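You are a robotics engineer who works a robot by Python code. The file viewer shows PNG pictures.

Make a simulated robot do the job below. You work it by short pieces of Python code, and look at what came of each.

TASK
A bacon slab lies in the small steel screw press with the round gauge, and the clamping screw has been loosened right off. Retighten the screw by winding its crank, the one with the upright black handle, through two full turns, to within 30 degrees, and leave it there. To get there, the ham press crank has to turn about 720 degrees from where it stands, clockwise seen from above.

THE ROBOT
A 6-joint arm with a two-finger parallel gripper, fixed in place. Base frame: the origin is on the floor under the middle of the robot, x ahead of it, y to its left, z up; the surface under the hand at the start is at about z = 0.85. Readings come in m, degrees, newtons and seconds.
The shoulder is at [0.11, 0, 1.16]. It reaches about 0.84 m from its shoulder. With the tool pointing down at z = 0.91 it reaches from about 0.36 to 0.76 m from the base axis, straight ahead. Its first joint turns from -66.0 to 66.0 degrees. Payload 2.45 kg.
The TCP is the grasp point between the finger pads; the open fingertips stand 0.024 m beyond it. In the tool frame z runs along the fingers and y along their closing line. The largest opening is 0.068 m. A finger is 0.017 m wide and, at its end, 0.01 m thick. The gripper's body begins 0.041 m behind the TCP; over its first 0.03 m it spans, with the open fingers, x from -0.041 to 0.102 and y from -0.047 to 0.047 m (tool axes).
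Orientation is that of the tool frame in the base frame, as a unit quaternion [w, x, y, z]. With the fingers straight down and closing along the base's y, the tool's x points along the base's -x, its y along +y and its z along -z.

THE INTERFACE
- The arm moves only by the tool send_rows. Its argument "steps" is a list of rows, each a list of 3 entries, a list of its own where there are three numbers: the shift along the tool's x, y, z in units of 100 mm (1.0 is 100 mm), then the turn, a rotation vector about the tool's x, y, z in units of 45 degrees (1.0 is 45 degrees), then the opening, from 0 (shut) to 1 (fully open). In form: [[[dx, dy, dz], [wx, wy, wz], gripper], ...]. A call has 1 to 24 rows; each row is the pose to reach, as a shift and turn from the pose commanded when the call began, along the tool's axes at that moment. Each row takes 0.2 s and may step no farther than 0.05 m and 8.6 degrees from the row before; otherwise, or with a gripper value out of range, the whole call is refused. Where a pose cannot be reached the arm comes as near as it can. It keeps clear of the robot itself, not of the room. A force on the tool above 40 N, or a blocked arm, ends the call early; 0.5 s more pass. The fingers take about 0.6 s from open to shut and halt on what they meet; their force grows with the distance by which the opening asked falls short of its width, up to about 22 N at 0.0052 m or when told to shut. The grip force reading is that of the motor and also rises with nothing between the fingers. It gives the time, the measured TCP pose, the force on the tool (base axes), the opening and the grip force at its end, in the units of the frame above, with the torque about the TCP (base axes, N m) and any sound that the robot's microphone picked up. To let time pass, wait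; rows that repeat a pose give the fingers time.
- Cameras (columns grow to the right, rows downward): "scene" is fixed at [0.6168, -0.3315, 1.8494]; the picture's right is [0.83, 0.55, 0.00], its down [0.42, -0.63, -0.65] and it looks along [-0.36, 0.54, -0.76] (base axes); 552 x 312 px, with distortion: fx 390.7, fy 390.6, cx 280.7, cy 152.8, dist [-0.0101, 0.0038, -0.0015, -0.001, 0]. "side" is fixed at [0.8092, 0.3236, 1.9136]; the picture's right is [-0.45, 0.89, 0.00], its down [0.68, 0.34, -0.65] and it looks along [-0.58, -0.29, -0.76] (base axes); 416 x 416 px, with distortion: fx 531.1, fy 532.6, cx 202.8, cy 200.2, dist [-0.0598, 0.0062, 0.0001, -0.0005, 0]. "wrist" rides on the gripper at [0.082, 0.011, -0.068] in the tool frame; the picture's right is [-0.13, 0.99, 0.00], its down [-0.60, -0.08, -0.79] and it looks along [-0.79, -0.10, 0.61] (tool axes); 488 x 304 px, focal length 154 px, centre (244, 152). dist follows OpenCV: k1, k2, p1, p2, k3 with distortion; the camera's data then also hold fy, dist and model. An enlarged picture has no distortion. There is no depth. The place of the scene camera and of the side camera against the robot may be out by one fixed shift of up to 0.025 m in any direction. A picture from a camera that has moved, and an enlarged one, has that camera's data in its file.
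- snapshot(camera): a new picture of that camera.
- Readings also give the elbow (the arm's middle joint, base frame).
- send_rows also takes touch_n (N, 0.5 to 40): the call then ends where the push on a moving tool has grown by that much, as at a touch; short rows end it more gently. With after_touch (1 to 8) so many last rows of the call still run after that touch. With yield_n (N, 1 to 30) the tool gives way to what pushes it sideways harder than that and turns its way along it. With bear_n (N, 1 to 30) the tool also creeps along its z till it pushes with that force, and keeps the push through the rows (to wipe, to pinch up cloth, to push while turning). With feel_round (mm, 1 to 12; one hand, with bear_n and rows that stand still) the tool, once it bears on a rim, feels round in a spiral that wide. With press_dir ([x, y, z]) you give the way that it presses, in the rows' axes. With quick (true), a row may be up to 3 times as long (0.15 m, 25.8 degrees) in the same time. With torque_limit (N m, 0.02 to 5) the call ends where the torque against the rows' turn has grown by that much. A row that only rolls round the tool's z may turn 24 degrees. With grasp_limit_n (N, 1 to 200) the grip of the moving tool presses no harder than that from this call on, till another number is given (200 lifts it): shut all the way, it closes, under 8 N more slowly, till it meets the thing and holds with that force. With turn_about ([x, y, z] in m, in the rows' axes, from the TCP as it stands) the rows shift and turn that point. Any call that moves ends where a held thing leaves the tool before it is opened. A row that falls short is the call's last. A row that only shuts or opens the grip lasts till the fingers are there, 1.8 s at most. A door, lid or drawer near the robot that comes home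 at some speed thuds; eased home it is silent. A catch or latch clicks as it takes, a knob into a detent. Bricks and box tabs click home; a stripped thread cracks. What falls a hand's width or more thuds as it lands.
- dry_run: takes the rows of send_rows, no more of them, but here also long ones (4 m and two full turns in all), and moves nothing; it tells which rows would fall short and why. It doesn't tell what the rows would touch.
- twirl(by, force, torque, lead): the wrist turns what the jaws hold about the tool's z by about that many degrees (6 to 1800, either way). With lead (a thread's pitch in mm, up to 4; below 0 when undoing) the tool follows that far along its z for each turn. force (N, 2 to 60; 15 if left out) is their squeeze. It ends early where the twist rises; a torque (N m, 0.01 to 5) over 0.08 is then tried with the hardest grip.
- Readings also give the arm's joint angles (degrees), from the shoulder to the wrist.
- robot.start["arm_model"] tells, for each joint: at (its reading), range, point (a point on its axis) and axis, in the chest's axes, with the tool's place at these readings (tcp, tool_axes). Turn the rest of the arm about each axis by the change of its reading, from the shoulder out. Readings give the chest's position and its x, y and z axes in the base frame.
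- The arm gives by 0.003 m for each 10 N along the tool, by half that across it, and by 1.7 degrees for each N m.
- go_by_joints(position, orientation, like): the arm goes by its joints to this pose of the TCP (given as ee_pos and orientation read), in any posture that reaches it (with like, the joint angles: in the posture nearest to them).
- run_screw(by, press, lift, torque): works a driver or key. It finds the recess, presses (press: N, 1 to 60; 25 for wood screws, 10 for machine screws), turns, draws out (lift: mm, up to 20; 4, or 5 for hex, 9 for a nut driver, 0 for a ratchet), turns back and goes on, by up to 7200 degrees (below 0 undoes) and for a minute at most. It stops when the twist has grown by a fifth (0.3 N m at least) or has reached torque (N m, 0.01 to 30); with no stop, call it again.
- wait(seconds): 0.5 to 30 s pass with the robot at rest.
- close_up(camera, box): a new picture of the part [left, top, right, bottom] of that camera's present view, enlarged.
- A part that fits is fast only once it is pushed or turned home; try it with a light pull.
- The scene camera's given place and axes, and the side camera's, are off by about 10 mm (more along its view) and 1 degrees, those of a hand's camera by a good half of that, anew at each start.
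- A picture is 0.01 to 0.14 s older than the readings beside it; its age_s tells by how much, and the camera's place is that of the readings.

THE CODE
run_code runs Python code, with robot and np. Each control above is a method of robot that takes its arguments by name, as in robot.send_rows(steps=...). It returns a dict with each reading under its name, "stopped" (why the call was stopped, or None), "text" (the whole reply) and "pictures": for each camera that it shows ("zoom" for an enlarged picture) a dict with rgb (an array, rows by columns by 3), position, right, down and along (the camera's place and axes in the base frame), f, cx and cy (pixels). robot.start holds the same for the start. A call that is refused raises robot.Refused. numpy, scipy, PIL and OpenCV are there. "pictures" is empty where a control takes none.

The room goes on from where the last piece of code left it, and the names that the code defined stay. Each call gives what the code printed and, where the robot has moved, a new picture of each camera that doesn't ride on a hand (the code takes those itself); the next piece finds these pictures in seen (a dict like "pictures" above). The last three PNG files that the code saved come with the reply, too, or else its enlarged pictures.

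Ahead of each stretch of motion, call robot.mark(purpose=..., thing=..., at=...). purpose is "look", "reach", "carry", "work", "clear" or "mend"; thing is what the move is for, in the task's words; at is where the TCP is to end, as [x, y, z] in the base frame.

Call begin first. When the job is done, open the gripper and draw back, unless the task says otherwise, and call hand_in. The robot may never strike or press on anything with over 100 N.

Request:
begin()

```text
The code runs in /workdir/runs/start0.
t: 0.0
ee_pos: [0.3351, 0.2779, 1.4516]
orientation: [0.001, 0.001, 1.0, 0.002]
force: [0.0, 1.7, -0.2]
wrist_torque: [0.01, 0.0, 0.0]
finger_gap: 0.068
grasp_force: 0.0
joint angles: [-50.9, 3.8, 0.0, 64.3, -0.1, 111.8, 51.0]
elbow: [0.1403, 0.0386, 1.4745]
chest position: [0.1111, -0.0002, 1.1604]
chest axes: [[1.0, -0.0004, 0.0], [0.0004, 1.0, 0.0], [0.0, 0.0, 1.0]]
at 0 s; pictures: scene, side
```

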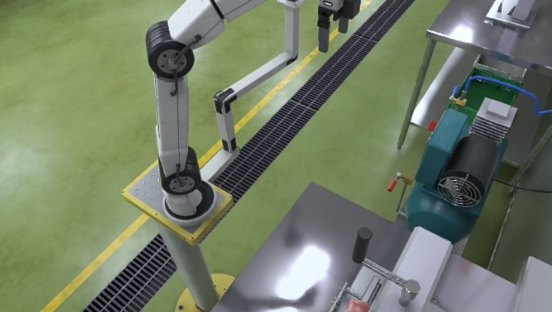

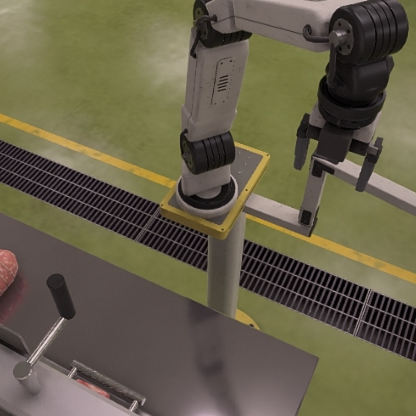

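```python
import json
from PIL import Image
print(robot.start.keys())
print(robot.start['arm_model'])
print(robot.start['text'])
for k,v in robot.start['pictures'].items():
    print(k,{a:b for a,b in v.items() if a!='rgb'})
a=robot.close_up(camera='scene',box=[320,210,460,312])
b=robot.close_up(camera='side',box=[0,260,156,416])
w=robot.snapshot(camera='wrist')
for n,p in (('a',a['pictures']['zoom']),('b',b['pictures']['zoom']),('w',w['pictures']['wrist'])):
    print(n,p['rgb'].shape,{a_:b_ for a_,b_ in p.items() if a_!='rgb'})
    Image.fromarray(p['rgb']).save(n+'.png')
```

```text
dict_keys(['stopped', 'text', 't', 'ee_pos', 'orientation', 'force', 'wrist_torque', 'finger_gap', 'grasp_force', 'joint angles', 'elbow', 'chest position', 'chest axes', 'pictures', 'arm_model'])
{'at': [-50.93, 3.83, 0.0, 64.26, -0.05, 111.77, 50.98], 'range': [[-64.0, 64.0], [-18.0, 155.0], [0.0, 0.0], [2.0, 147.0], [-164.0, 164.0], [-115.0, 115.0], [-172.0, 172.0]], 'point': [[0.0, 0.0, -0.118], [0.0, 0.0, 0.0], [0.004, 0.0049, 0.0948], [0.0314, 0.0386, 0.3142], [0.0888, 0.1094, 0.3817], [0.2253, 0.2776, 0.4688], [0.2255, 0.2776, 0.4028]], 'axis': [[0.0, 0.0, -1.0], [-0.7764, 0.6302, 0.0], [0.0, 0.0, 0.0], [-0.7764, 0.6302, 0.0], [0.5847, 0.7203, 0.3731], [-0.7762, 0.6305, -0.0009], [0.0022, 0.0013, -1.0]], 'slides': [False, False, False, False, False, False, False], 'tcp': [0.2257, 0.2778, 0.2918], 'tool_axes': [[-1.0, 0.0012, -0.0022], [0.0012, 1.0, 0.0013], [0.0022, 0.0013, -1.0]]}
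t: 0.0
ee_pos: [0.3351, 0.2779, 1.4516]
orientation: [0.001, 0.001, 1.0, 0.002]
force: [0.0, 1.7, -0.2]
wrist_torque: [0.01, 0.0, 0.0]
finger_gap: 0.068
grasp_force: 0.0
joint angles: [-50.9, 3.8, 0.0, 64.3, -0.1, 111.8, 51.0]
elbow: [0.1403, 0.0386, 1.4745]
chest position: [0.1111, -0.0002, 1.1604]
chest axes: [[1.0, -0.0004, 0.0], [0.0004, 1.0, 0.0], [0.0, 0.0, 1.0]]
scene {'position': array([ 0.6168, -0.3315,  1.8494]), 'right': array([0.8323, 0.5543, 0.    ]), 'down': array([ 0.4197, -0.6301, -0.6533]), 'along': array([-0.3621,  0.5437, -0.7571]), 'f': 390.7, 'cx': 280.7, 'cy': 152.8, 'fy': 390.6, 'dist': array([-0.0101,  0.0038, -0.0015, -0.001 ,  0.    ]), 'model': 'radial', 'age_s': 0.044}
wrist {'position': array([0.253 , 0.2883, 1.5176]), 'right': array([0.1297, 0.9915, 0.0014]), 'down': array([ 0.6013, -0.0797,  0.795 ]), 'along': array([ 0.7884, -0.1023, -0.6066]), 'f': 153.8, 'cx': 244.0, 'cy': 152.0, 'age_s': 0.038}
side {'position': array([0.8092, 0.3236, 1.9136]), 'right': array([-0.4528,  0.8916,  0.    ]), 'down': array([ 0.6778,  0.3442, -0.6497]), 'along': array([-0.5793, -0.2942, -0.7602]), 'f': 531.1, 'cx': 202.8, 'cy': 200.2, 'fy': 532.6, 'dist': array([-0.0598,  0.0062,  0.0001, -0.0005,  0.    ]), 'model': 'radial', 'age_s': 0.026}
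a (315, 552, 3) {'position': array([ 0.6168, -0.3315,  1.8494]), 'right': array([0.8323, 0.5543, 0.    ]), 'down': array([ 0.4197, -0.6301, -0.6533]), 'along': array([-0.3621,  0.5437, -0.7571]), 'f': 1192.0, 'cx': -59.3, 'cy': -174.9, 'age_s': 0.044}
b (416, 416, 3) {'position': array([0.8092, 0.3236, 1.9136]), 'right': array([-0.4528,  0.8916,  0.    ]), 'down': array([ 0.6778,  0.3442, -0.6497]), 'along': array([-0.5793, -0.2942, -0.7602]), 'f': 1384.6, 'cx': 538.1, 'cy': -155.5, 'age_s': 0.026}
w (304, 488, 3) {'position': array([0.253 , 0.2883, 1.5176]), 'right': array([0.1297, 0.9915, 0.0014]), 'down': array([ 0.6013, -0.0797,  0.795 ]), 'along': array([ 0.7884, -0.1023, -0.6066]), 'f': 153.8, 'cx': 244.0, 'cy': 152.0, 'age_s': 0.038}
at 0 s; pictures: a.png, b.png, w.png
```

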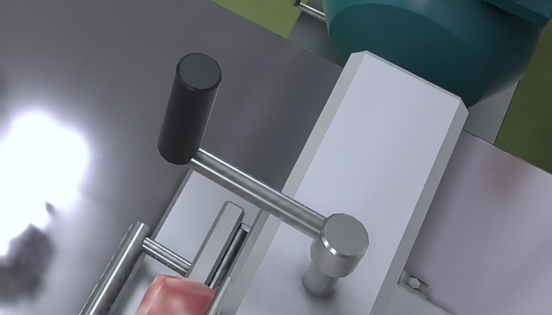

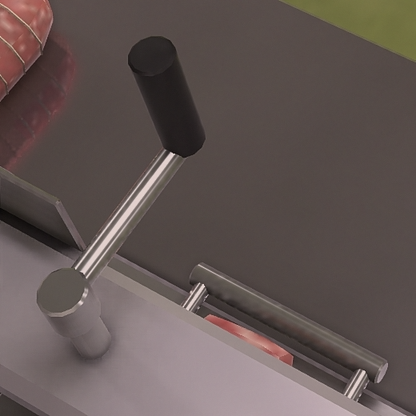

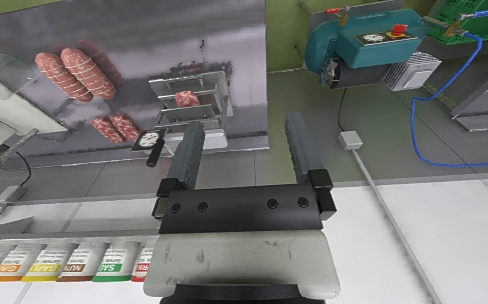

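```python
def ray(p,u,v):
    d=p['along']+p['right']*(u-p['cx'])/p['f']+p['down']*(v-p['cy'])/p.get('fy',p['f'])
    return np.array(p['position']),d/np.linalg.norm(d)
def tri(rs):
    A=np.zeros((3,3));B=np.zeros(3)
    for o,d in rs:
        M=np.eye(3)-np.outer(d,d);A+=M;B+=M@o
    x=np.linalg.solve(A,B)
    return x,[np.linalg.norm(np.cross(x-o,d)) for o,d in rs]
pa=a['pictures']['zoom'];pb=b['pictures']['zoom']
print('handle top',tri([ray(pa,198.5,72),ray(pb,152,56)]))
print('hub top',tri([ray(pa,345,236),ray(pb,62,292)]))
print('handle bottom',tri([ray(pa,178,147),ray(pb,183,139)]))
print('shaft base',tri([ray(pa,319,281),ray(pb,91,339)]))
w2=robot.close_up(camera='wrist',box=[120,60,250,180])
pw=w2['pictures']['zoom']
Image.fromarray(pw['rgb']).resize((pw['rgb'].shape[1]*2,pw['rgb'].shape[0]*2),Image.LANCZOS).save('w.png')
print(pw['rgb'].shape,{a_:b_ for a_,b_ in pw.items() if a_!='rgb'})
a2=robot.close_up(camera='scene',box=[345,220,437,312])['pictures']['zoom']
b2=robot.close_up(camera='side',box=[0,268,130,398])['pictures']['zoom']
for n,p in (('a',a2),('b',b2)):
    print(p['rgb'].shape)
    Image.fromarray(p['rgb']).resize((p['rgb'].shape[1]*2,p['rgb'].shape[0]*2),Image.LANCZOS).save(n+'.png')
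```

```text
handle top (array([ 0.56351845, -0.01561149,  1.31831604]), [np.float64(0.003470168501005014), np.float64(0.0034701685010049524)])
hub top (array([ 0.66214531, -0.01451112,  1.24113276]), [np.float64(0.005398285046363281), np.float64(0.005398285046363512)])
handle bottom (array([ 0.56539523, -0.01490141,  1.23637038]), [np.float64(0.003260649312479318), np.float64(0.003260649312479185)])
shaft base (array([ 0.66314026, -0.01475624,  1.1799689 ]), [np.float64(0.004949812532504384), np.float64(0.004949812532504417)])
(304, 488, 3) {'position': array([0.253 , 0.2883, 1.5176]), 'right': array([0.1297, 0.9915, 0.0014]), 'down': array([ 0.6013, -0.0797,  0.795 ]), 'along': array([ 0.7884, -0.1023, -0.6066]), 'f': 389.6, 'cx': 393.5, 'cy': 233.1, 'age_s': 0.038}
(315, 552, 3)
(416, 416, 3)
at 0 s; pictures: w.png, a.png, b.png
```

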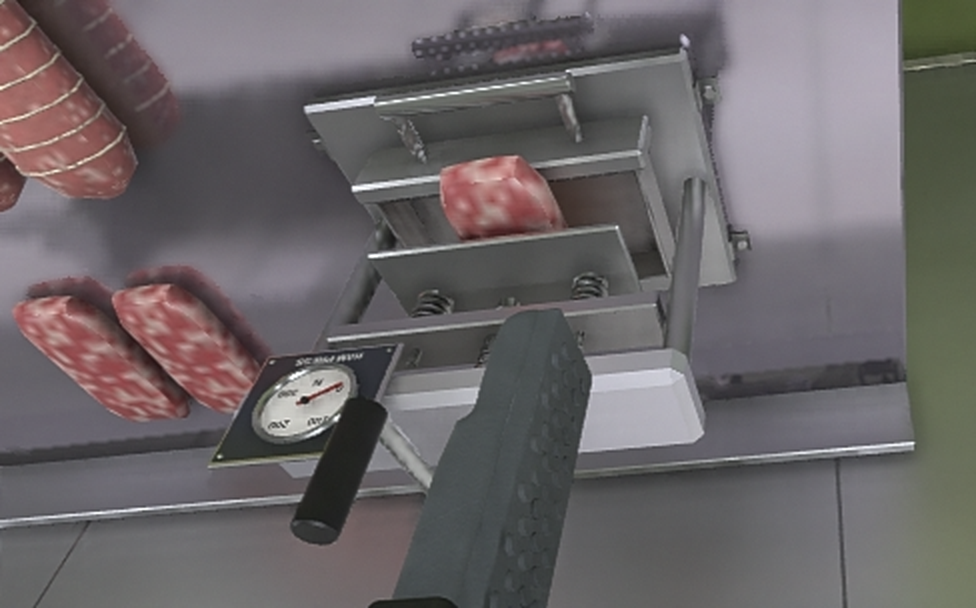

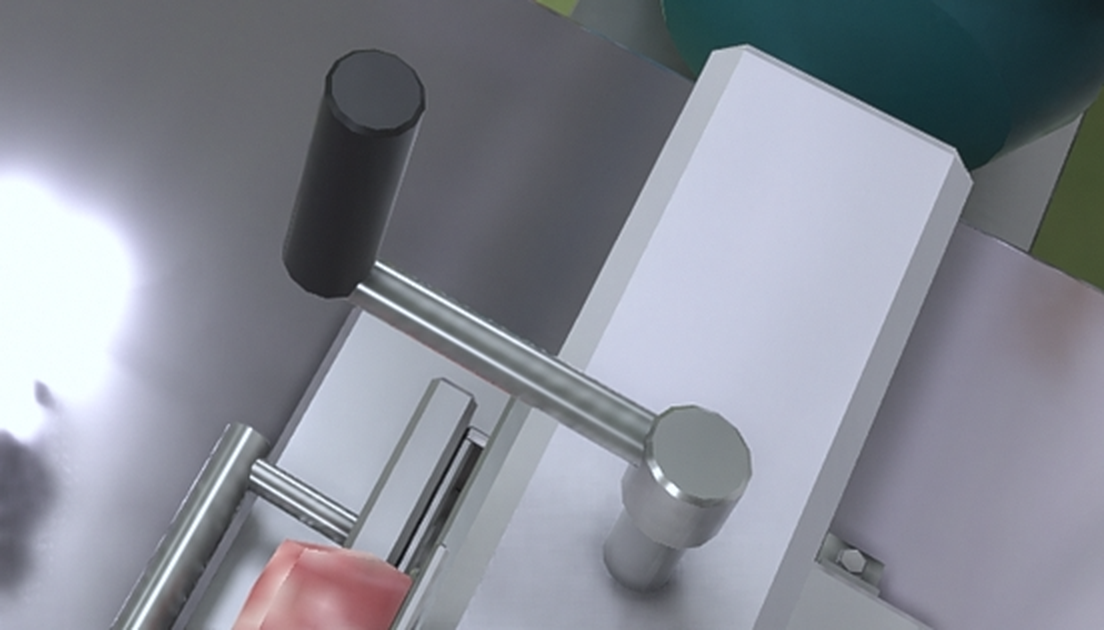

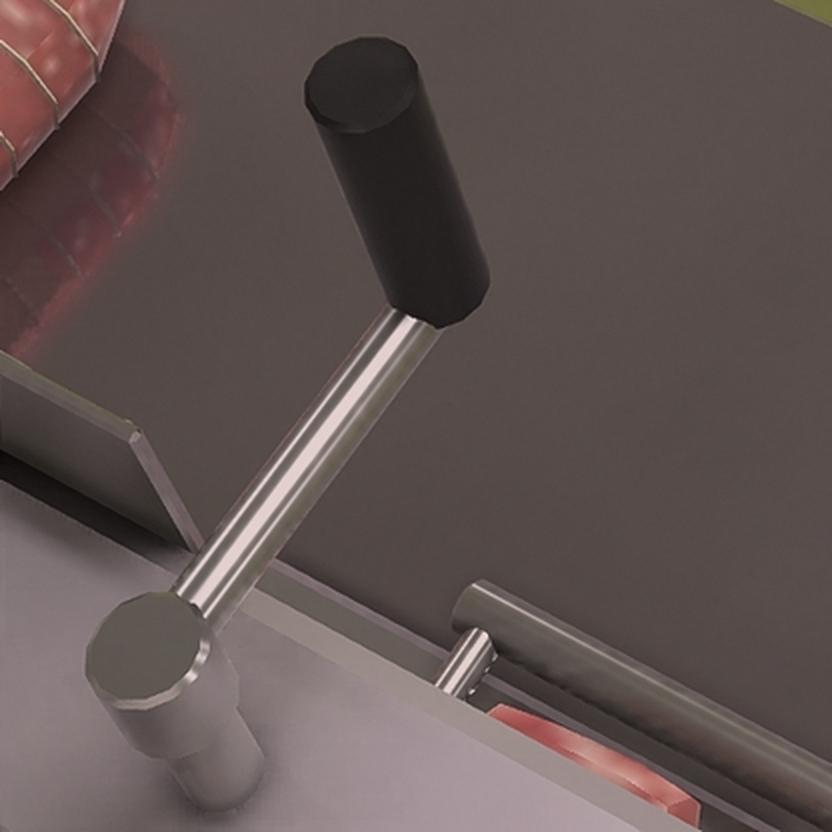

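```python
print('handle top',tri([ray(a2,375/2,90/2),ray(b2,361/2,84/2)]))
print('hub top',tri([ray(a2,698/2,452/2),ray(b2,146/2,649/2)]))
print('handle top 3',tri([ray(a2,375/2,90/2),ray(b2,361/2,84/2),ray(pw,315/2,531/2)]))
print('handle top a,w',tri([ray(a2,375/2,90/2),ray(pw,315/2,531/2)]))
print('handle top b,w',tri([ray(b2,361/2,84/2),ray(pw,315/2,531/2)]))
g1=robot.close_up(camera='scene',box=[295,0,385,60])['pictures']['zoom']
g2=robot.close_up(camera='side',box=[285,100,395,210])['pictures']['zoom']
g3=robot.close_up(camera='wrist',box=[150,90,340,220])['pictures']['zoom']
def proj(p,X):
    d=np.array(X)-p['position']
    z=d@p['along']
    return np.array([p['cx']+p['f']*(d@p['right'])/z,p['cy']+p.get('fy',p['f'])*(d@p['down'])/z])
from scipy.spatial.transform import Rotation as Rot
def R_of(q): return Rot.from_quat([q[1],q[2],q[3],q[0]]).as_matrix()
from PIL import ImageDraw
def save(p,n,pts=(),s=2):
    im=Image.fromarray(p['rgb']).resize((p['rgb'].shape[1]*s,p['rgb'].shape[0]*s),Image.LANCZOS)
    d=ImageDraw.Draw(im)
    for X in pts:
        u,v=proj(p,X)*s
        d.ellipse([u-2,v-2,u+2,v+2],fill=(255,0,0))
    im.save(n+'.png')
P0=np.array(robot.start['ee_pos']);R0=R_of(robot.start['orientation'])
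def tips(P,R,gap=0.068):
    return [P+R@np.array([sx*0.0085,sy*(gap/2+k),0.024]) for sx in (-1,1) for sy in (-1,1) for k in (0,0.01)]
for n,p in (('a',g1),('b',g2),('w',g3)): save(p,n,tips(P0,R0))
print(P0,robot.start['orientation'])
```

```text
handle top (array([ 0.56373946, -0.01546553,  1.31906944]), [np.float64(0.0035532692854415666), np.float64(0.0035532692854415683)])
hub top (array([ 0.66190821, -0.01424605,  1.24199361]), [np.float64(0.005702540624243325), np.float64(0.005702540624243424)])
handle top 3 (array([ 0.56217298, -0.00984642,  1.30421208]), [np.float64(0.00512325887760656), np.float64(0.012667193378608926), np.float64(0.01140321446401387)])
handle top a,w (array([ 5.59342451e-01, -6.90651560e-05,  1.29790606e+00]), [np.float64(0.0017772315084180054), np.float64(0.0017772315084179234)])
handle top b,w (array([ 0.56530472, -0.0151591 ,  1.29892364]), [np.float64(0.011200798068722711), np.float64(0.01120079806872238)])
[0.3351 0.2779 1.4516] [0.001, 0.001, 1.0, 0.002]
at 0 s; pictures: a.png, b.png, w.png
```

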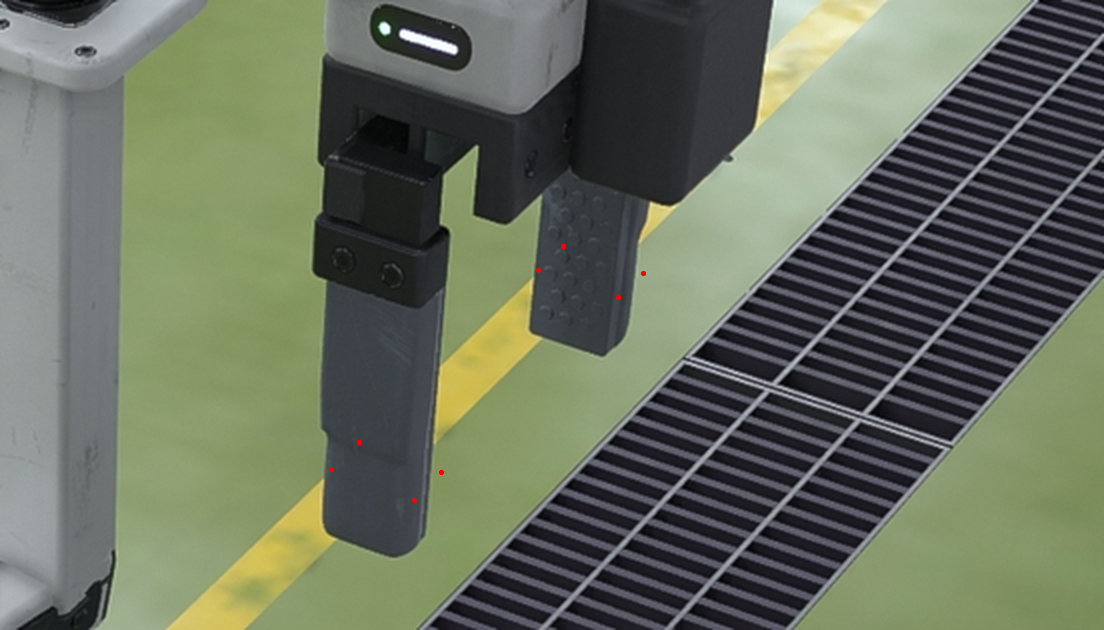

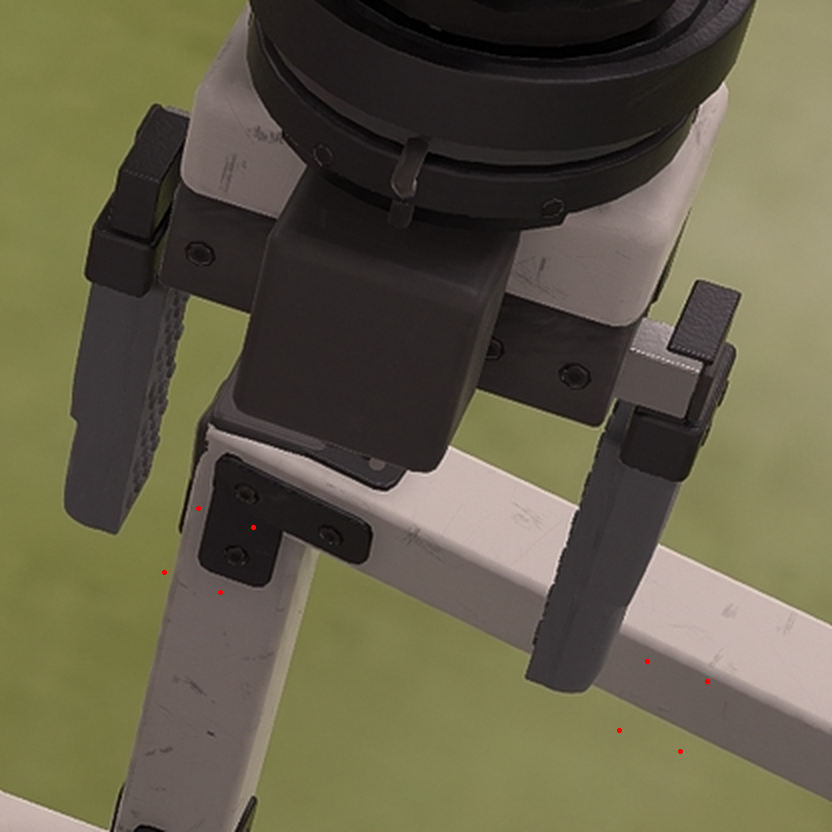

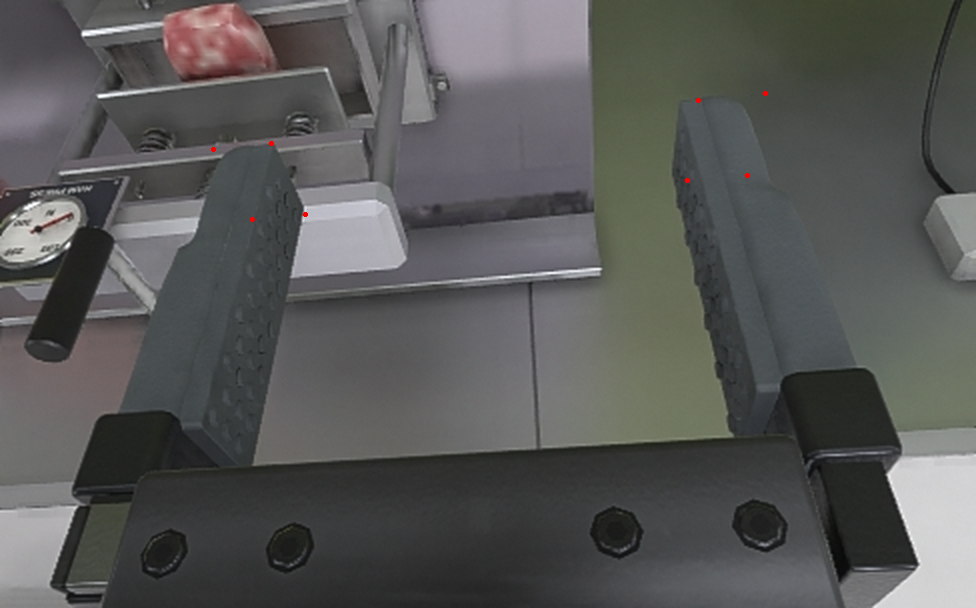

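```python
X,e=tri([ray(g1,605/2,356/2),ray(g2,526/2,679/2)])
T=P0+R0@np.array([-0.0085,0.034,0.024])
print(X,e,T,T-X)
def Rtilt(t,yaw=0):
    t=np.radians(t)
    R=np.array([[-np.cos(t),0,-np.sin(t)],[0,1,0],[np.sin(t),0,-np.cos(t)]]).T
    return Rot.from_euler('z',yaw,degrees=True).as_matrix()@R
def rows_for(Pc,Rc,poses):
    out=[]
    for P,R,g in poses:
        d=Rc.T@(np.array(P)-Pc)/0.1
        w=Rot.from_matrix(Rc.T@R).as_rotvec(degrees=True)/45
        out.append([d.tolist(),w.tolist(),float(g)])
    return out
am=robot.start['arm_model']
chest=np.array(robot.start['chest position'])
def fk(q):
    R=np.eye(3);t=np.zeros(3)
    for i in range(7):
        ax=np.array(am['axis'][i]);pt=np.array(am['point'][i])
        if np.linalg.norm(ax)<0.5: continue
        Ri=Rot.from_rotvec(ax*np.radians(q[i]-am['at'][i])).as_matrix()
        t=t+R@(pt-Ri@pt);R=R@Ri
    return chest+R@np.array(am['tcp'])+t,R@np.array(am['tool_axes']).T
from scipy.optimize import least_squares
def ik(P,R,q0):
    def f(x):
        p,r=fk(np.insert(x,2,0))
        return np.r_[p-P,0.2*Rot.from_matrix(r.T@R).as_rotvec()]
    s=least_squares(f,np.delete(q0,2))
    return np.insert(s.x,2,0),np.linalg.norm(s.fun)
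np.set_printoptions(precision=4,suppress=True,linewidth=150)
for t in (25,30,35,40):
    print('tilt',t)
    q=np.array([0,20,0,60,0,60,0.])
    for ang in range(180,-181,-45):
        P=np.array([0.665+0.1*np.cos(np.radians(ang)),0.1*np.sin(np.radians(ang)),1.295])
        q,e=ik(P,Rtilt(t),q)
        print(ang,q.round(1),round(e,4))
```

```text
[0.34728142 0.29484902 1.42983509] [np.float64(0.004134334595061974), np.float64(0.004134334595061977)] [0.34371593 0.31197858 1.42775327] [-0.0035655   0.01712956 -0.00208182]
tilt 25
180 [-0.   1.2  0.  97.1 -0.  56.7  0. ] 0.0
135 [-9.8  7.6  0.  89.7 -4.9 58.1 11.5] 0.0
90 [-11.8  22.    0.   70.7  -5.6  62.8  13.3] 0.0
45 [-7.3 37.5  0.  47.1 -3.3 70.6  7.8] 0.0
0 [-0.  46.2  0.  32.3 -0.  76.5  0. ] 0.0
-45 [ 7.3 37.5  0.  47.1  3.3 70.6 -7.7] 0.0
-90 [ 11.8  22.    0.   70.8   5.6  62.8 -13.2] 0.0
-135 [  9.8   7.6   0.   89.7   4.9  58.1 -11.5] 0.0
-180 [-0.   1.2  0.  97.1 -0.  56.7  0. ] 0.0
tilt 30
180 [ -0.   -1.1   0.  100.8  -0.   50.3   0. ] 0.0
135 [-10.2   5.3   0.   93.7  -6.5  51.7  12.9] 0.0
90 [-12.1  19.3   0.   75.7  -7.3  55.7  14.7] 0.0
45 [-7.5 33.5  0.  54.7 -4.3 62.1  8.5] 0.0
0 [-0.  40.4  0.  43.4 -0.  66.2  0. ] 0.0
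-45 [ 7.5 33.5  0.  54.7  4.2 62.1 -8.5] 0.0
-90 [ 12.1  19.3   0.   75.8   7.3  55.7 -14.6] 0.0
-135 [ 10.1   5.2   0.   93.7   6.4  51.6 -12.8] 0.0
-180 [ -0.   -1.1   0.  100.8  -0.   50.3   0. ] 0.0
tilt 35
180 [ -0.   -3.3   0.  104.5  -0.   43.8   0. ] 0.0
135 [-10.5   3.1   0.   97.5  -8.5  45.1  14.7] 0.0
90 [-12.5  16.9   0.   80.4  -9.5  48.7  16.6] 0.0
45 [-7.7 30.2  0.  61.2 -5.5 54.   9.6] 0.0
0 [-0.  36.3  0.  51.6 -0.  57.1  0. ] 0.0
-45 [ 7.7 30.2  0.  61.2  5.4 54.  -9.5] 0.0
-90 [ 12.4  16.8   0.   80.5   9.5  48.7 -16.5] 0.0
-135 [ 10.5   3.1   0.   97.6   8.5  45.1 -14.6] 0.0
-180 [ -0.   -3.3   0.  104.5  -0.   43.8   0. ] 0.0
tilt 40
180 [ -0.   -5.3   0.  108.1  -0.   37.2   0.1] 0.0
135 [-10.9   1.1   0.  101.3 -11.2  38.6  17.2] 0.0
90 [-12.8  14.7   0.   84.9 -12.4  41.8  19.2] 0.0
45 [-7.9 27.4  0.  67.  -7.  46.1 11. ] 0.0
0 [-0.  32.9  0.  58.5 -0.  48.6  0. ] 0.0
-45 [  7.9  27.4   0.   67.    7.   46.1 -10.9] 0.0
-90 [ 12.8  14.7   0.   84.9  12.3  41.8 -19.1] 0.0
-135 [ 10.8   1.1   0.  101.3  11.1  38.6 -17.1] 0.0
-180 [ -0.   -5.3   0.  108.1  -0.   37.2   0.1] 0.0
at 0 s; pictures: none, as the robot has not moved
```

```python
from scipy.spatial.transform import Slerp
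def ss(u): return u*u*(3-2*u)
def line(Pa,Ra,Pb,Rb,n,ga,gb):
    sl=Slerp([0,1],Rot.from_matrix([Ra,Rb]))
    return [(Pa+(Pb-Pa)*ss(i/n),sl(ss(i/n)).as_matrix(),ga+(gb-ga)*i/n) for i in range(1,n+1)]
RG=Rtilt(30)
Ppre=np.array([0.52,0.0,1.362])
rows=rows_for(P0,R0,line(P0,R0,Ppre,RG,14,1,1))
print(robot.dry_run(steps=rows)['text'])
robot.mark(purpose='reach',thing='ham press crank handle',at=Ppre.tolist())
r=robot.send_rows(steps=rows)
print(r['text'])
Pc,Rc=Ppre.copy(),RG.copy()
P1=np.array(r['ee_pos']);R1=R_of(r['orientation'])
w1=robot.snapshot(camera='wrist')['pictures']['wrist']
save(w1,'w',tips(P1,R1))
```

```text
every row is in reach
t: 3.4
ee_pos: [0.5215, 0.0005, 1.3635]
orientation: [0.259, 0.0, 0.966, -0.001]
force: [0.1, 0.3, -0.3]
wrist_torque: [0.01, 0.02, 0.0]
finger_gap: 0.068
grasp_force: 0.1
joint angles: [-0.2, -8.8, 0.0, 97.1, -0.2, 61.7, 0.2]
elbow: [0.0933, 0.0011, 1.4751]
joints allow a turn about the tool's z of: [170.0, -170.0]
chest position: [0.1111, -0.0002, 1.1604]
chest axes: [[1.0, 0.0, 0.0], [0.0, 1.0, 0.0], [0.0, 0.0, 1.0]]
at 3 s; pictures: scene, side, w.png
```

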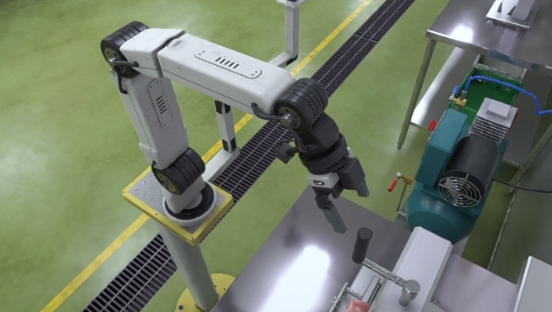

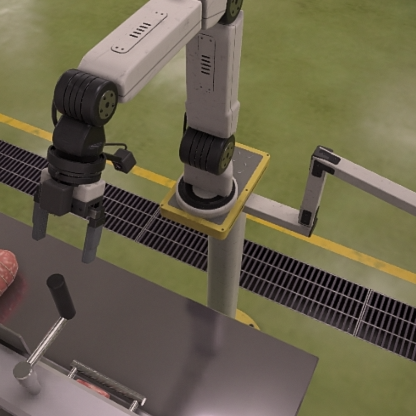

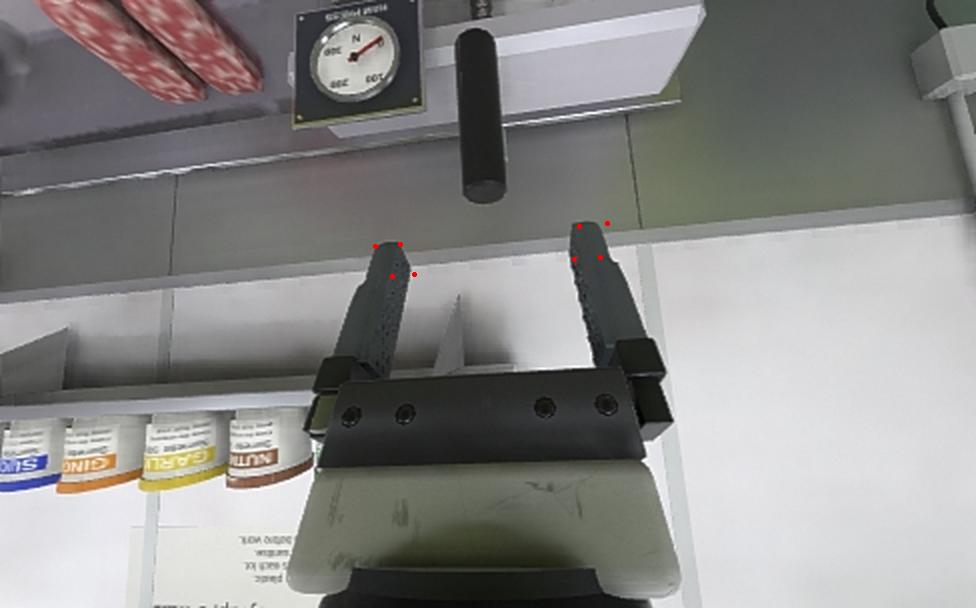

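```python
h1=robot.close_up(camera='scene',box=[305,175,400,270])['pictures']['zoom']
h2=robot.close_up(camera='side',box=[10,205,125,325])['pictures']['zoom']
h3=robot.close_up(camera='wrist',box=[160,0,330,150])['pictures']['zoom']
for n,p in (('a',h1),('b',h2),('w',h3)): save(p,n,tips(P1,R1),s=3 if n!='b' else 2)
```

```text
at 3 s; pictures: a.png, b.png, w.png
```

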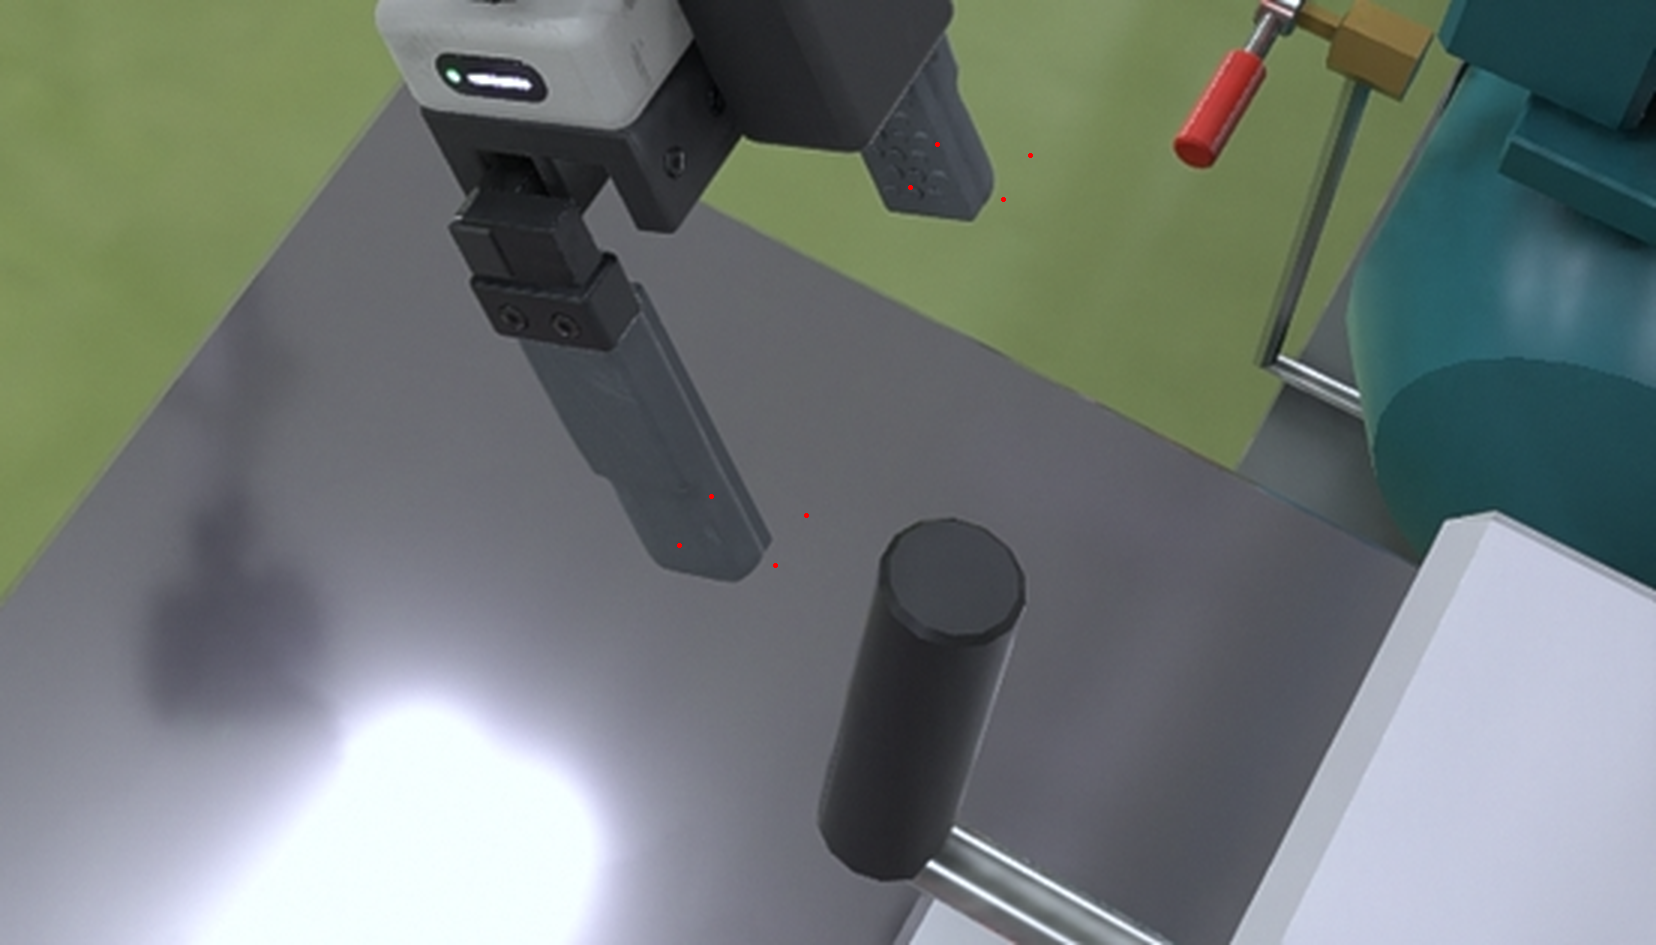

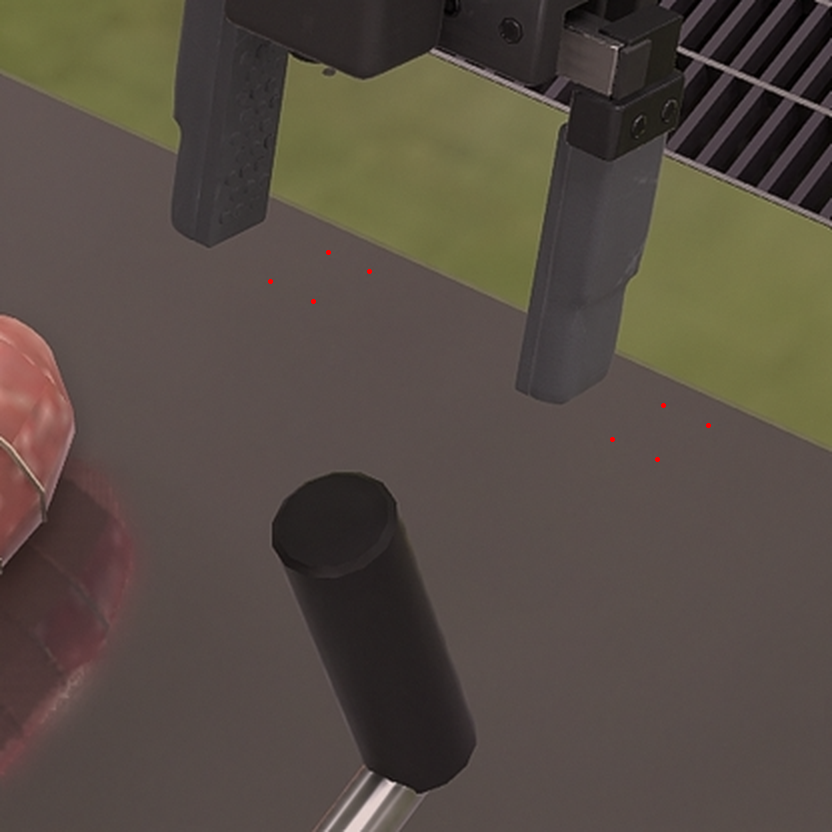

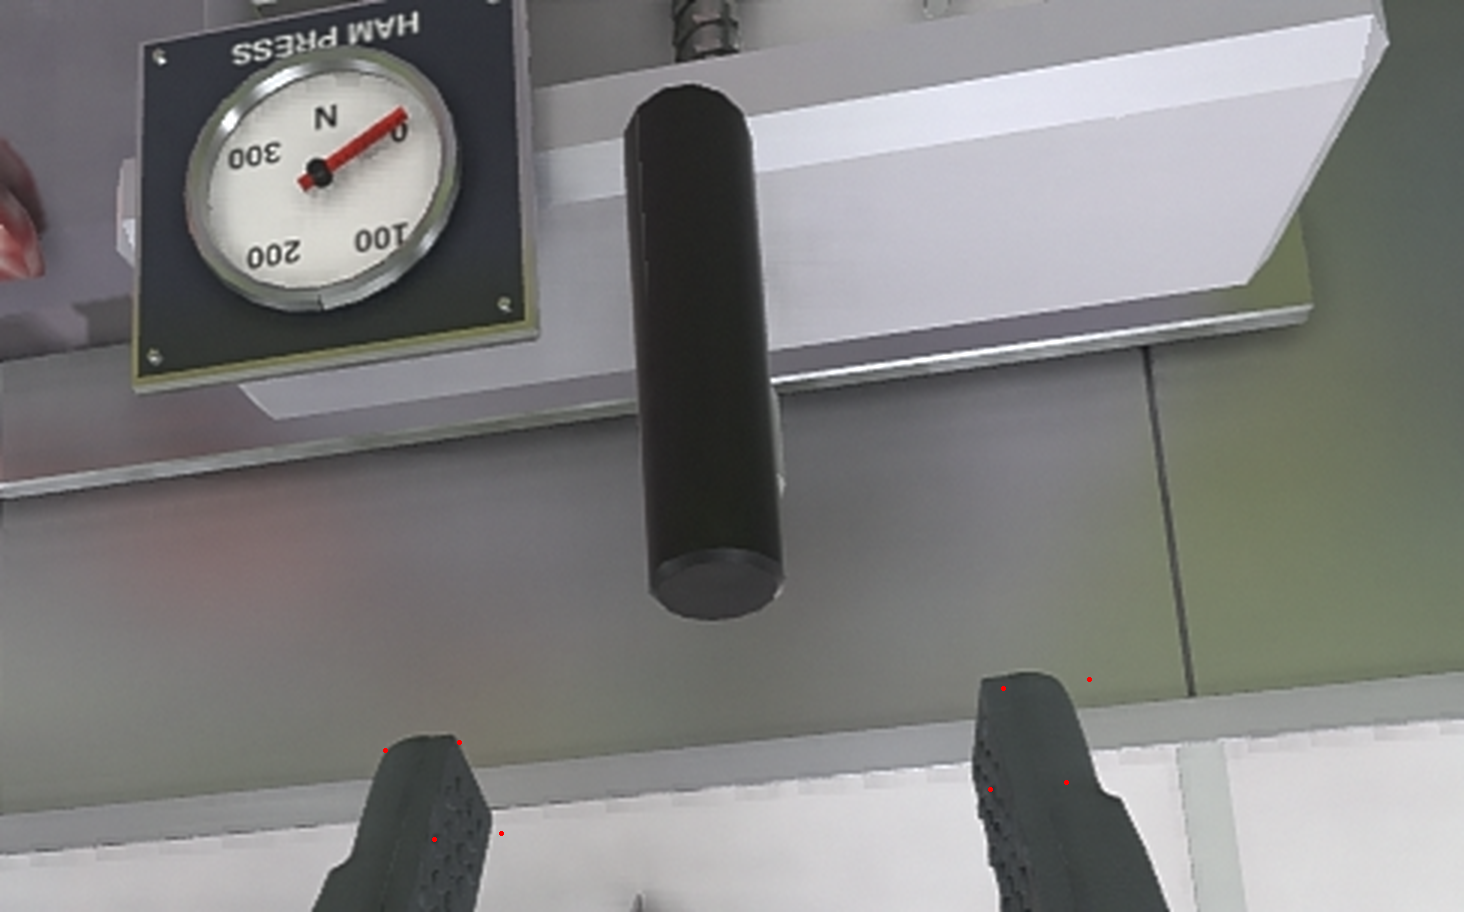

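```python
def tp(P,R,sx,sy): return P+R@np.array([sx*0.0083,sy*0.034,0.024])
# (camera, picture, tool rotation or None, point, u, v)
obs=[('s',g1,tp(P0,R0,-1,1),605/2,356/2),('s',g1,tp(P0,R0,1,1),529/2,333/2),
('d',g2,tp(P0,R0,-1,1),526/2,679/2),('d',g2,tp(P0,R0,-1,-1),117/2,534/2),
('s',h1,tp(P1,R1,-1,1),976/3,222/3),('s',h1,tp(P1,R1,1,1),886/3,211/3),('s',h1,tp(P1,R1,-1,-1),773/3,541/3),
('d',h2,tp(P1,R1,-1,-1),209/2,247/2),('d',h2,tp(P1,R1,1,-1),266/2,219/2),('d',h2,tp(P1,R1,-1,1),515/2,389/2),
('w',h3,tp(P1,R1,1,-1),454/3,735/3),('w',h3,tp(P1,R1,-1,-1),493/3,817/3),('w',h3,tp(P1,R1,1,1),982/3,678/3),('w',h3,tp(P1,R1,-1,1),972/3,768/3),
('s',a2,'H',375/2,91/2),('d',b2,'H',361/2,85/2),('s',h1,'H',952/3,580/3),('d',h2,'H',335/2,524/2),('w',h3,'H',716/3,585/3),('w',pw,'H',315/2,529/2),
('s',a2,'C',698/2,453/2),('d',b2,'C',147/2,650/2),
('s',a2,'HB',329/2,258/2),('d',b2,'HB',438/2,282/2),('w',h3,'HB',688/3,138/3),('w',pw,'HB',365/2,412/2),
('s',a2,'CB',639/2,557/2),('d',b2,'CB',221/2,768/2)]
def corr(p,e):
    A=np.array([p['right'],p['down'],p['along']]).T
    q=dict(p);q['position']=p['position']+A@e[:3]
    A2=A@Rot.from_rotvec(e[3:]).as_matrix()
    q['right'],q['down'],q['along']=A2.T
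    return q
def unpack(x):
    E={'s':x[0:6],'d':x[6:12],'w':x[12:18]}
    pts={'H':x[21:24],'C':x[24:27],'HB':np.r_[x[21:23],x[27]],'CB':np.r_[x[24:26],x[28]]}
    return E,x[18:21],pts
def cam(c,p,x):
    E,sh,_=unpack(x);q=corr(p,E[c])
    if c!='w': q['position']=q['position']+sh
    return q
def res(x):
    E,sh,pts=unpack(x);out=[]
    for c,p,X,u,v in obs:
        q=cam(c,p,x);X_=pts[X] if isinstance(X,str) else X
        dist=(X_-q['position'])@q['along']
        out+=list((proj(q,X_)-[u,v])/p['f']*dist/0.0006)
    for c,k in (('s',1),('d',1),('w',0.55)):
        out+=list(E[c][:3]/(k*np.array([0.006,0.006,0.01])))+list(E[c][3:]/(k*np.radians(0.7)))
    out+=list(sh/0.012)
    return np.array(out)
x0=np.r_[np.zeros(21),0.56,0,1.31,0.66,0,1.24,1.23,1.18]
s=least_squares(res,x0);xs=s.x
E,sh,pts=unpack(xs);print(E,sh,pts,sep='\n');print(s.fun[:2*len(obs)].round(1))
cov=np.linalg.inv(s.jac.T@s.jac);print(np.sqrt(np.diag(cov))[21:])
print('radius',np.linalg.norm((pts['H']-pts['C'])[:2]))
print('gauge corner',tri([ray(cam('d',b2,xs),135/2,430/2),ray(cam('w',h3,xs),533/3,333/3)]))
```

```text
{'s': array([ 0.0018,  0.001 , -0.0168,  0.0093, -0.0151,  0.0017]), 'd': array([ 0.0054,  0.0028,  0.0092,  0.0022,  0.0119, -0.0037]), 'w': array([ 0.0024,  0.0011, -0.0035, -0.0101, -0.0043,  0.0046])}
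[ 0.0066  0.0074 -0.0018]
{'H': array([ 0.561 , -0.0002,  1.3039]), 'C': array([0.6607, 0.0004, 1.2256]), 'HB': array([ 0.561 , -0.0002,  1.2202]), 'CB': array([0.6607, 0.0004, 1.1593])}
[-0.   0.3 -0.2 -0.6 -1.2 -1.1  2.1  0.8 -0.4  0.6  0.1  0.6  0.6 -1.7  0.4  0.8  0.5  0.7 -1.3 -0.3 -0.3 -0.7  0.3  0.4 -0.5 -0.4 -0.5  1.2  0.1
  0.8  0.3 -0.1  0.3  0.4 -0.   0.3  0.9 -1.6 -0.7  2.3  0.7  0.8  0.3 -0.6 -0.9 -1.  -1.2 -0.6  0.5  0.8  0.6 -1.8 -0.2 -0.3  0.1  0.1]
[0.0004 0.0004 0.0005 0.0008 0.0007 0.0013 0.0009 0.0017]
radius 0.09968222920095277
gauge corner (array([ 0.6169, -0.0465,  1.2048]), [np.float64(0.0008382008702534786), np.float64(0.0008382008702534988)])
at 3 s; pictures: none, as the robot has not moved
```

```python
Pc=np.array([0.5213,0.0003,1.3632])
PG=np.array([0.561,0.0,1.279])
poses=line(Pc,Rc,PG,RG,7,1,0.6)+[(PG,RG,0.0)]
robot.mark(purpose='reach',thing='ham press crank handle',at=PG.tolist())
r=robot.send_rows(steps=rows_for(Pc,Rc,poses))
print(r['text'])
Pc=PG.copy()
w1=robot.snapshot(camera='wrist')['pictures']['wrist']
save(w1,'w')
save(robot.close_up(camera='scene',box=[310,200,450,312])['pictures']['zoom'],'a')
save(robot.close_up(camera='side',box=[0,240,160,400])['pictures']['zoom'],'b')
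```

```text
t: 5.6
ee_pos: [0.5592, 0.0007, 1.2789]
orientation: [0.258, 0.0, 0.966, -0.001]
force: [-0.4, 2.5, 0.2]
wrist_torque: [0.07, -0.04, 0.03]
finger_gap: 0.0239
grasp_force: 22.7
joint angles: [0.0, -1.5, 0.0, 103.8, -0.1, 47.8, 0.0]
elbow: [0.1314, -0.0, 1.4787]
joints allow a turn about the tool's z of: [170.0, -170.0]
chest position: [0.1111, -0.0001, 1.1604]
chest axes: [[1.0, 0.0, 0.0], [0.0, 1.0, -0.0001], [0.0, 0.0001, 1.0]]
at 6 s; pictures: scene, side, w.png, a.png, b.png
```

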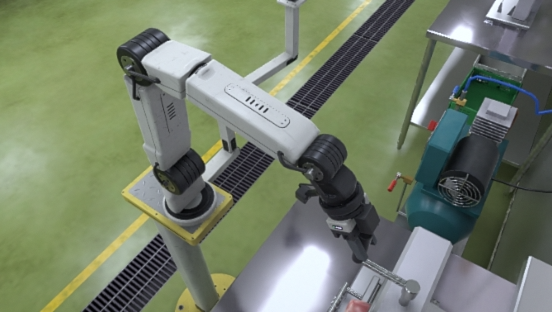

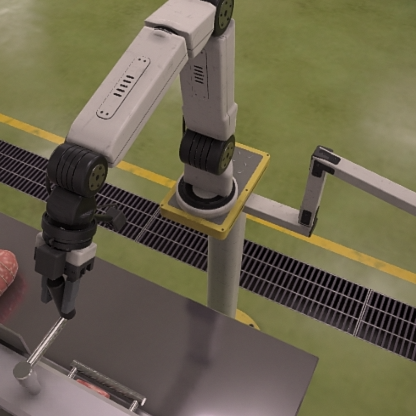

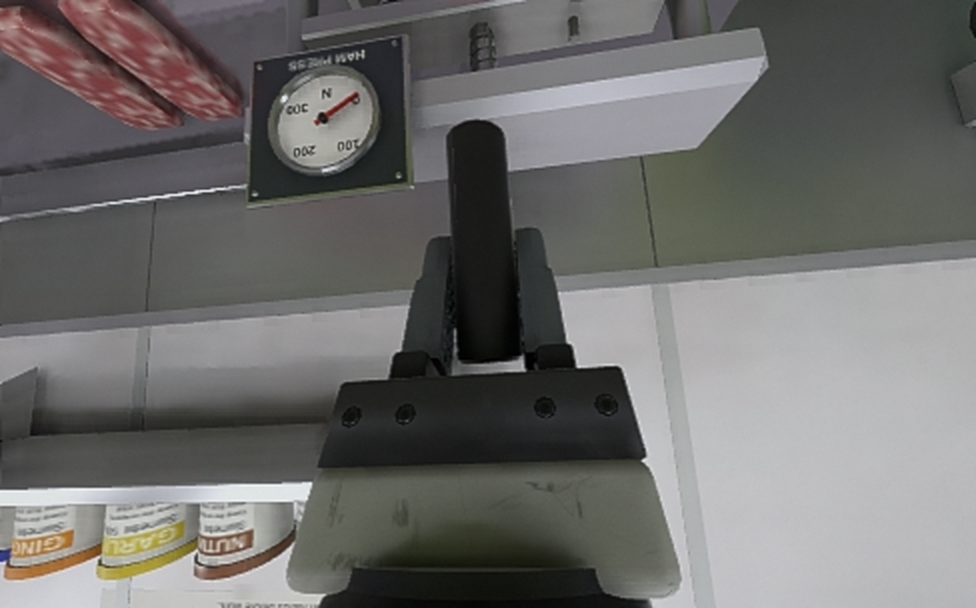

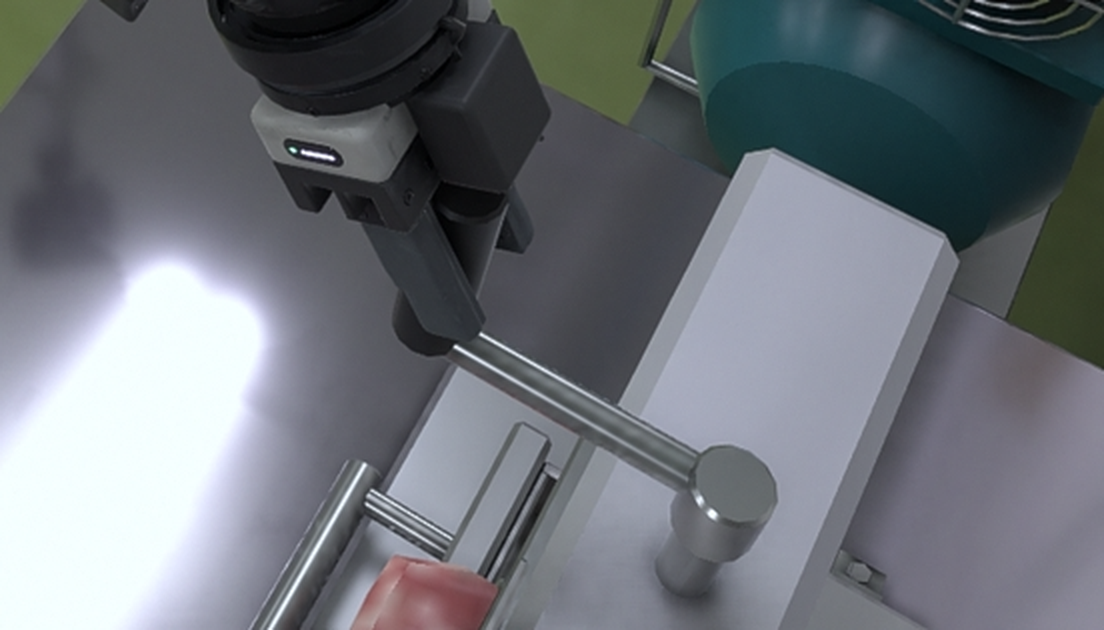

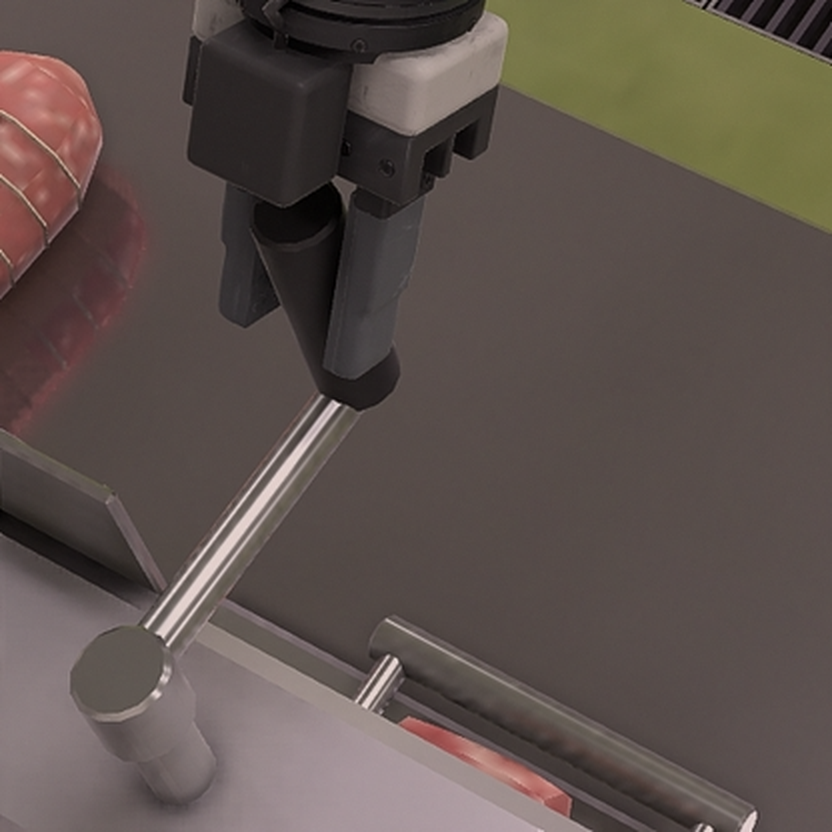

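```python
RAD=0.1
Pc=np.array([0.560,0.0003,1.279])
C=np.array([0.660,0.0003,1.279])
done=0.0
def at(a,dz=0):
    t=np.radians(180-a)
    return C+np.array([RAD*np.cos(t),RAD*np.sin(t),dz])
def wind(to,n,lead=0.0):
    global done,Pc,r
    w=np.ones(n);w[0]=w[-1]=0.5
    angs=done+(to-done)*np.cumsum(w)/w.sum()
    poses=[(at(a,-lead*a/360),RG,0.0) for a in angs]
    rows=rows_for(Pc,RG,poses)
    print(robot.dry_run(steps=rows)['text'])
    robot.mark(purpose='work',thing='ham press crank',at=poses[-1][0].tolist())
    r=robot.send_rows(steps=rows)
    print(r['text']);print('stopped',r['stopped'],'aim',poses[-1][0])
    if r['stopped'] is None:
        done=to;Pc=poses[-1][0]
    return r
def look():
    save(robot.snapshot(camera='wrist')['pictures']['wrist'],'w')
    save(robot.close_up(camera='scene',box=[320,180,520,312])['pictures']['zoom'],'a')
    save(robot.close_up(camera='side',box=[0,240,176,416])['pictures']['zoom'],'b')
wind(90,10);look()
```

```text
every row is in reach
t: 8.0
ee_pos: [0.6584, 0.0998, 1.28]
orientation: [0.258, 0.003, 0.966, -0.001]
force: [-5.9, -0.4, 2.7]
wrist_torque: [-0.01, 0.05, -0.21]
finger_gap: 0.0235
grasp_force: 22.0
joint angles: [-12.2, 18.5, 0.0, 79.5, -7.8, 53.0, 15.7]
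elbow: [0.2338, 0.0253, 1.4529]
joints allow a turn about the tool's z of: [150.0, -180.0]
chest position: [0.1109, -0.0002, 1.1604]
chest axes: [[1.0, 0.0, 0.0002], [0.0, 1.0, 0.0], [-0.0002, 0.0, 1.0]]
stopped None aim [0.66   0.1003 1.279 ]
at 8 s; pictures: scene, side, w.png, a.png, b.png
```

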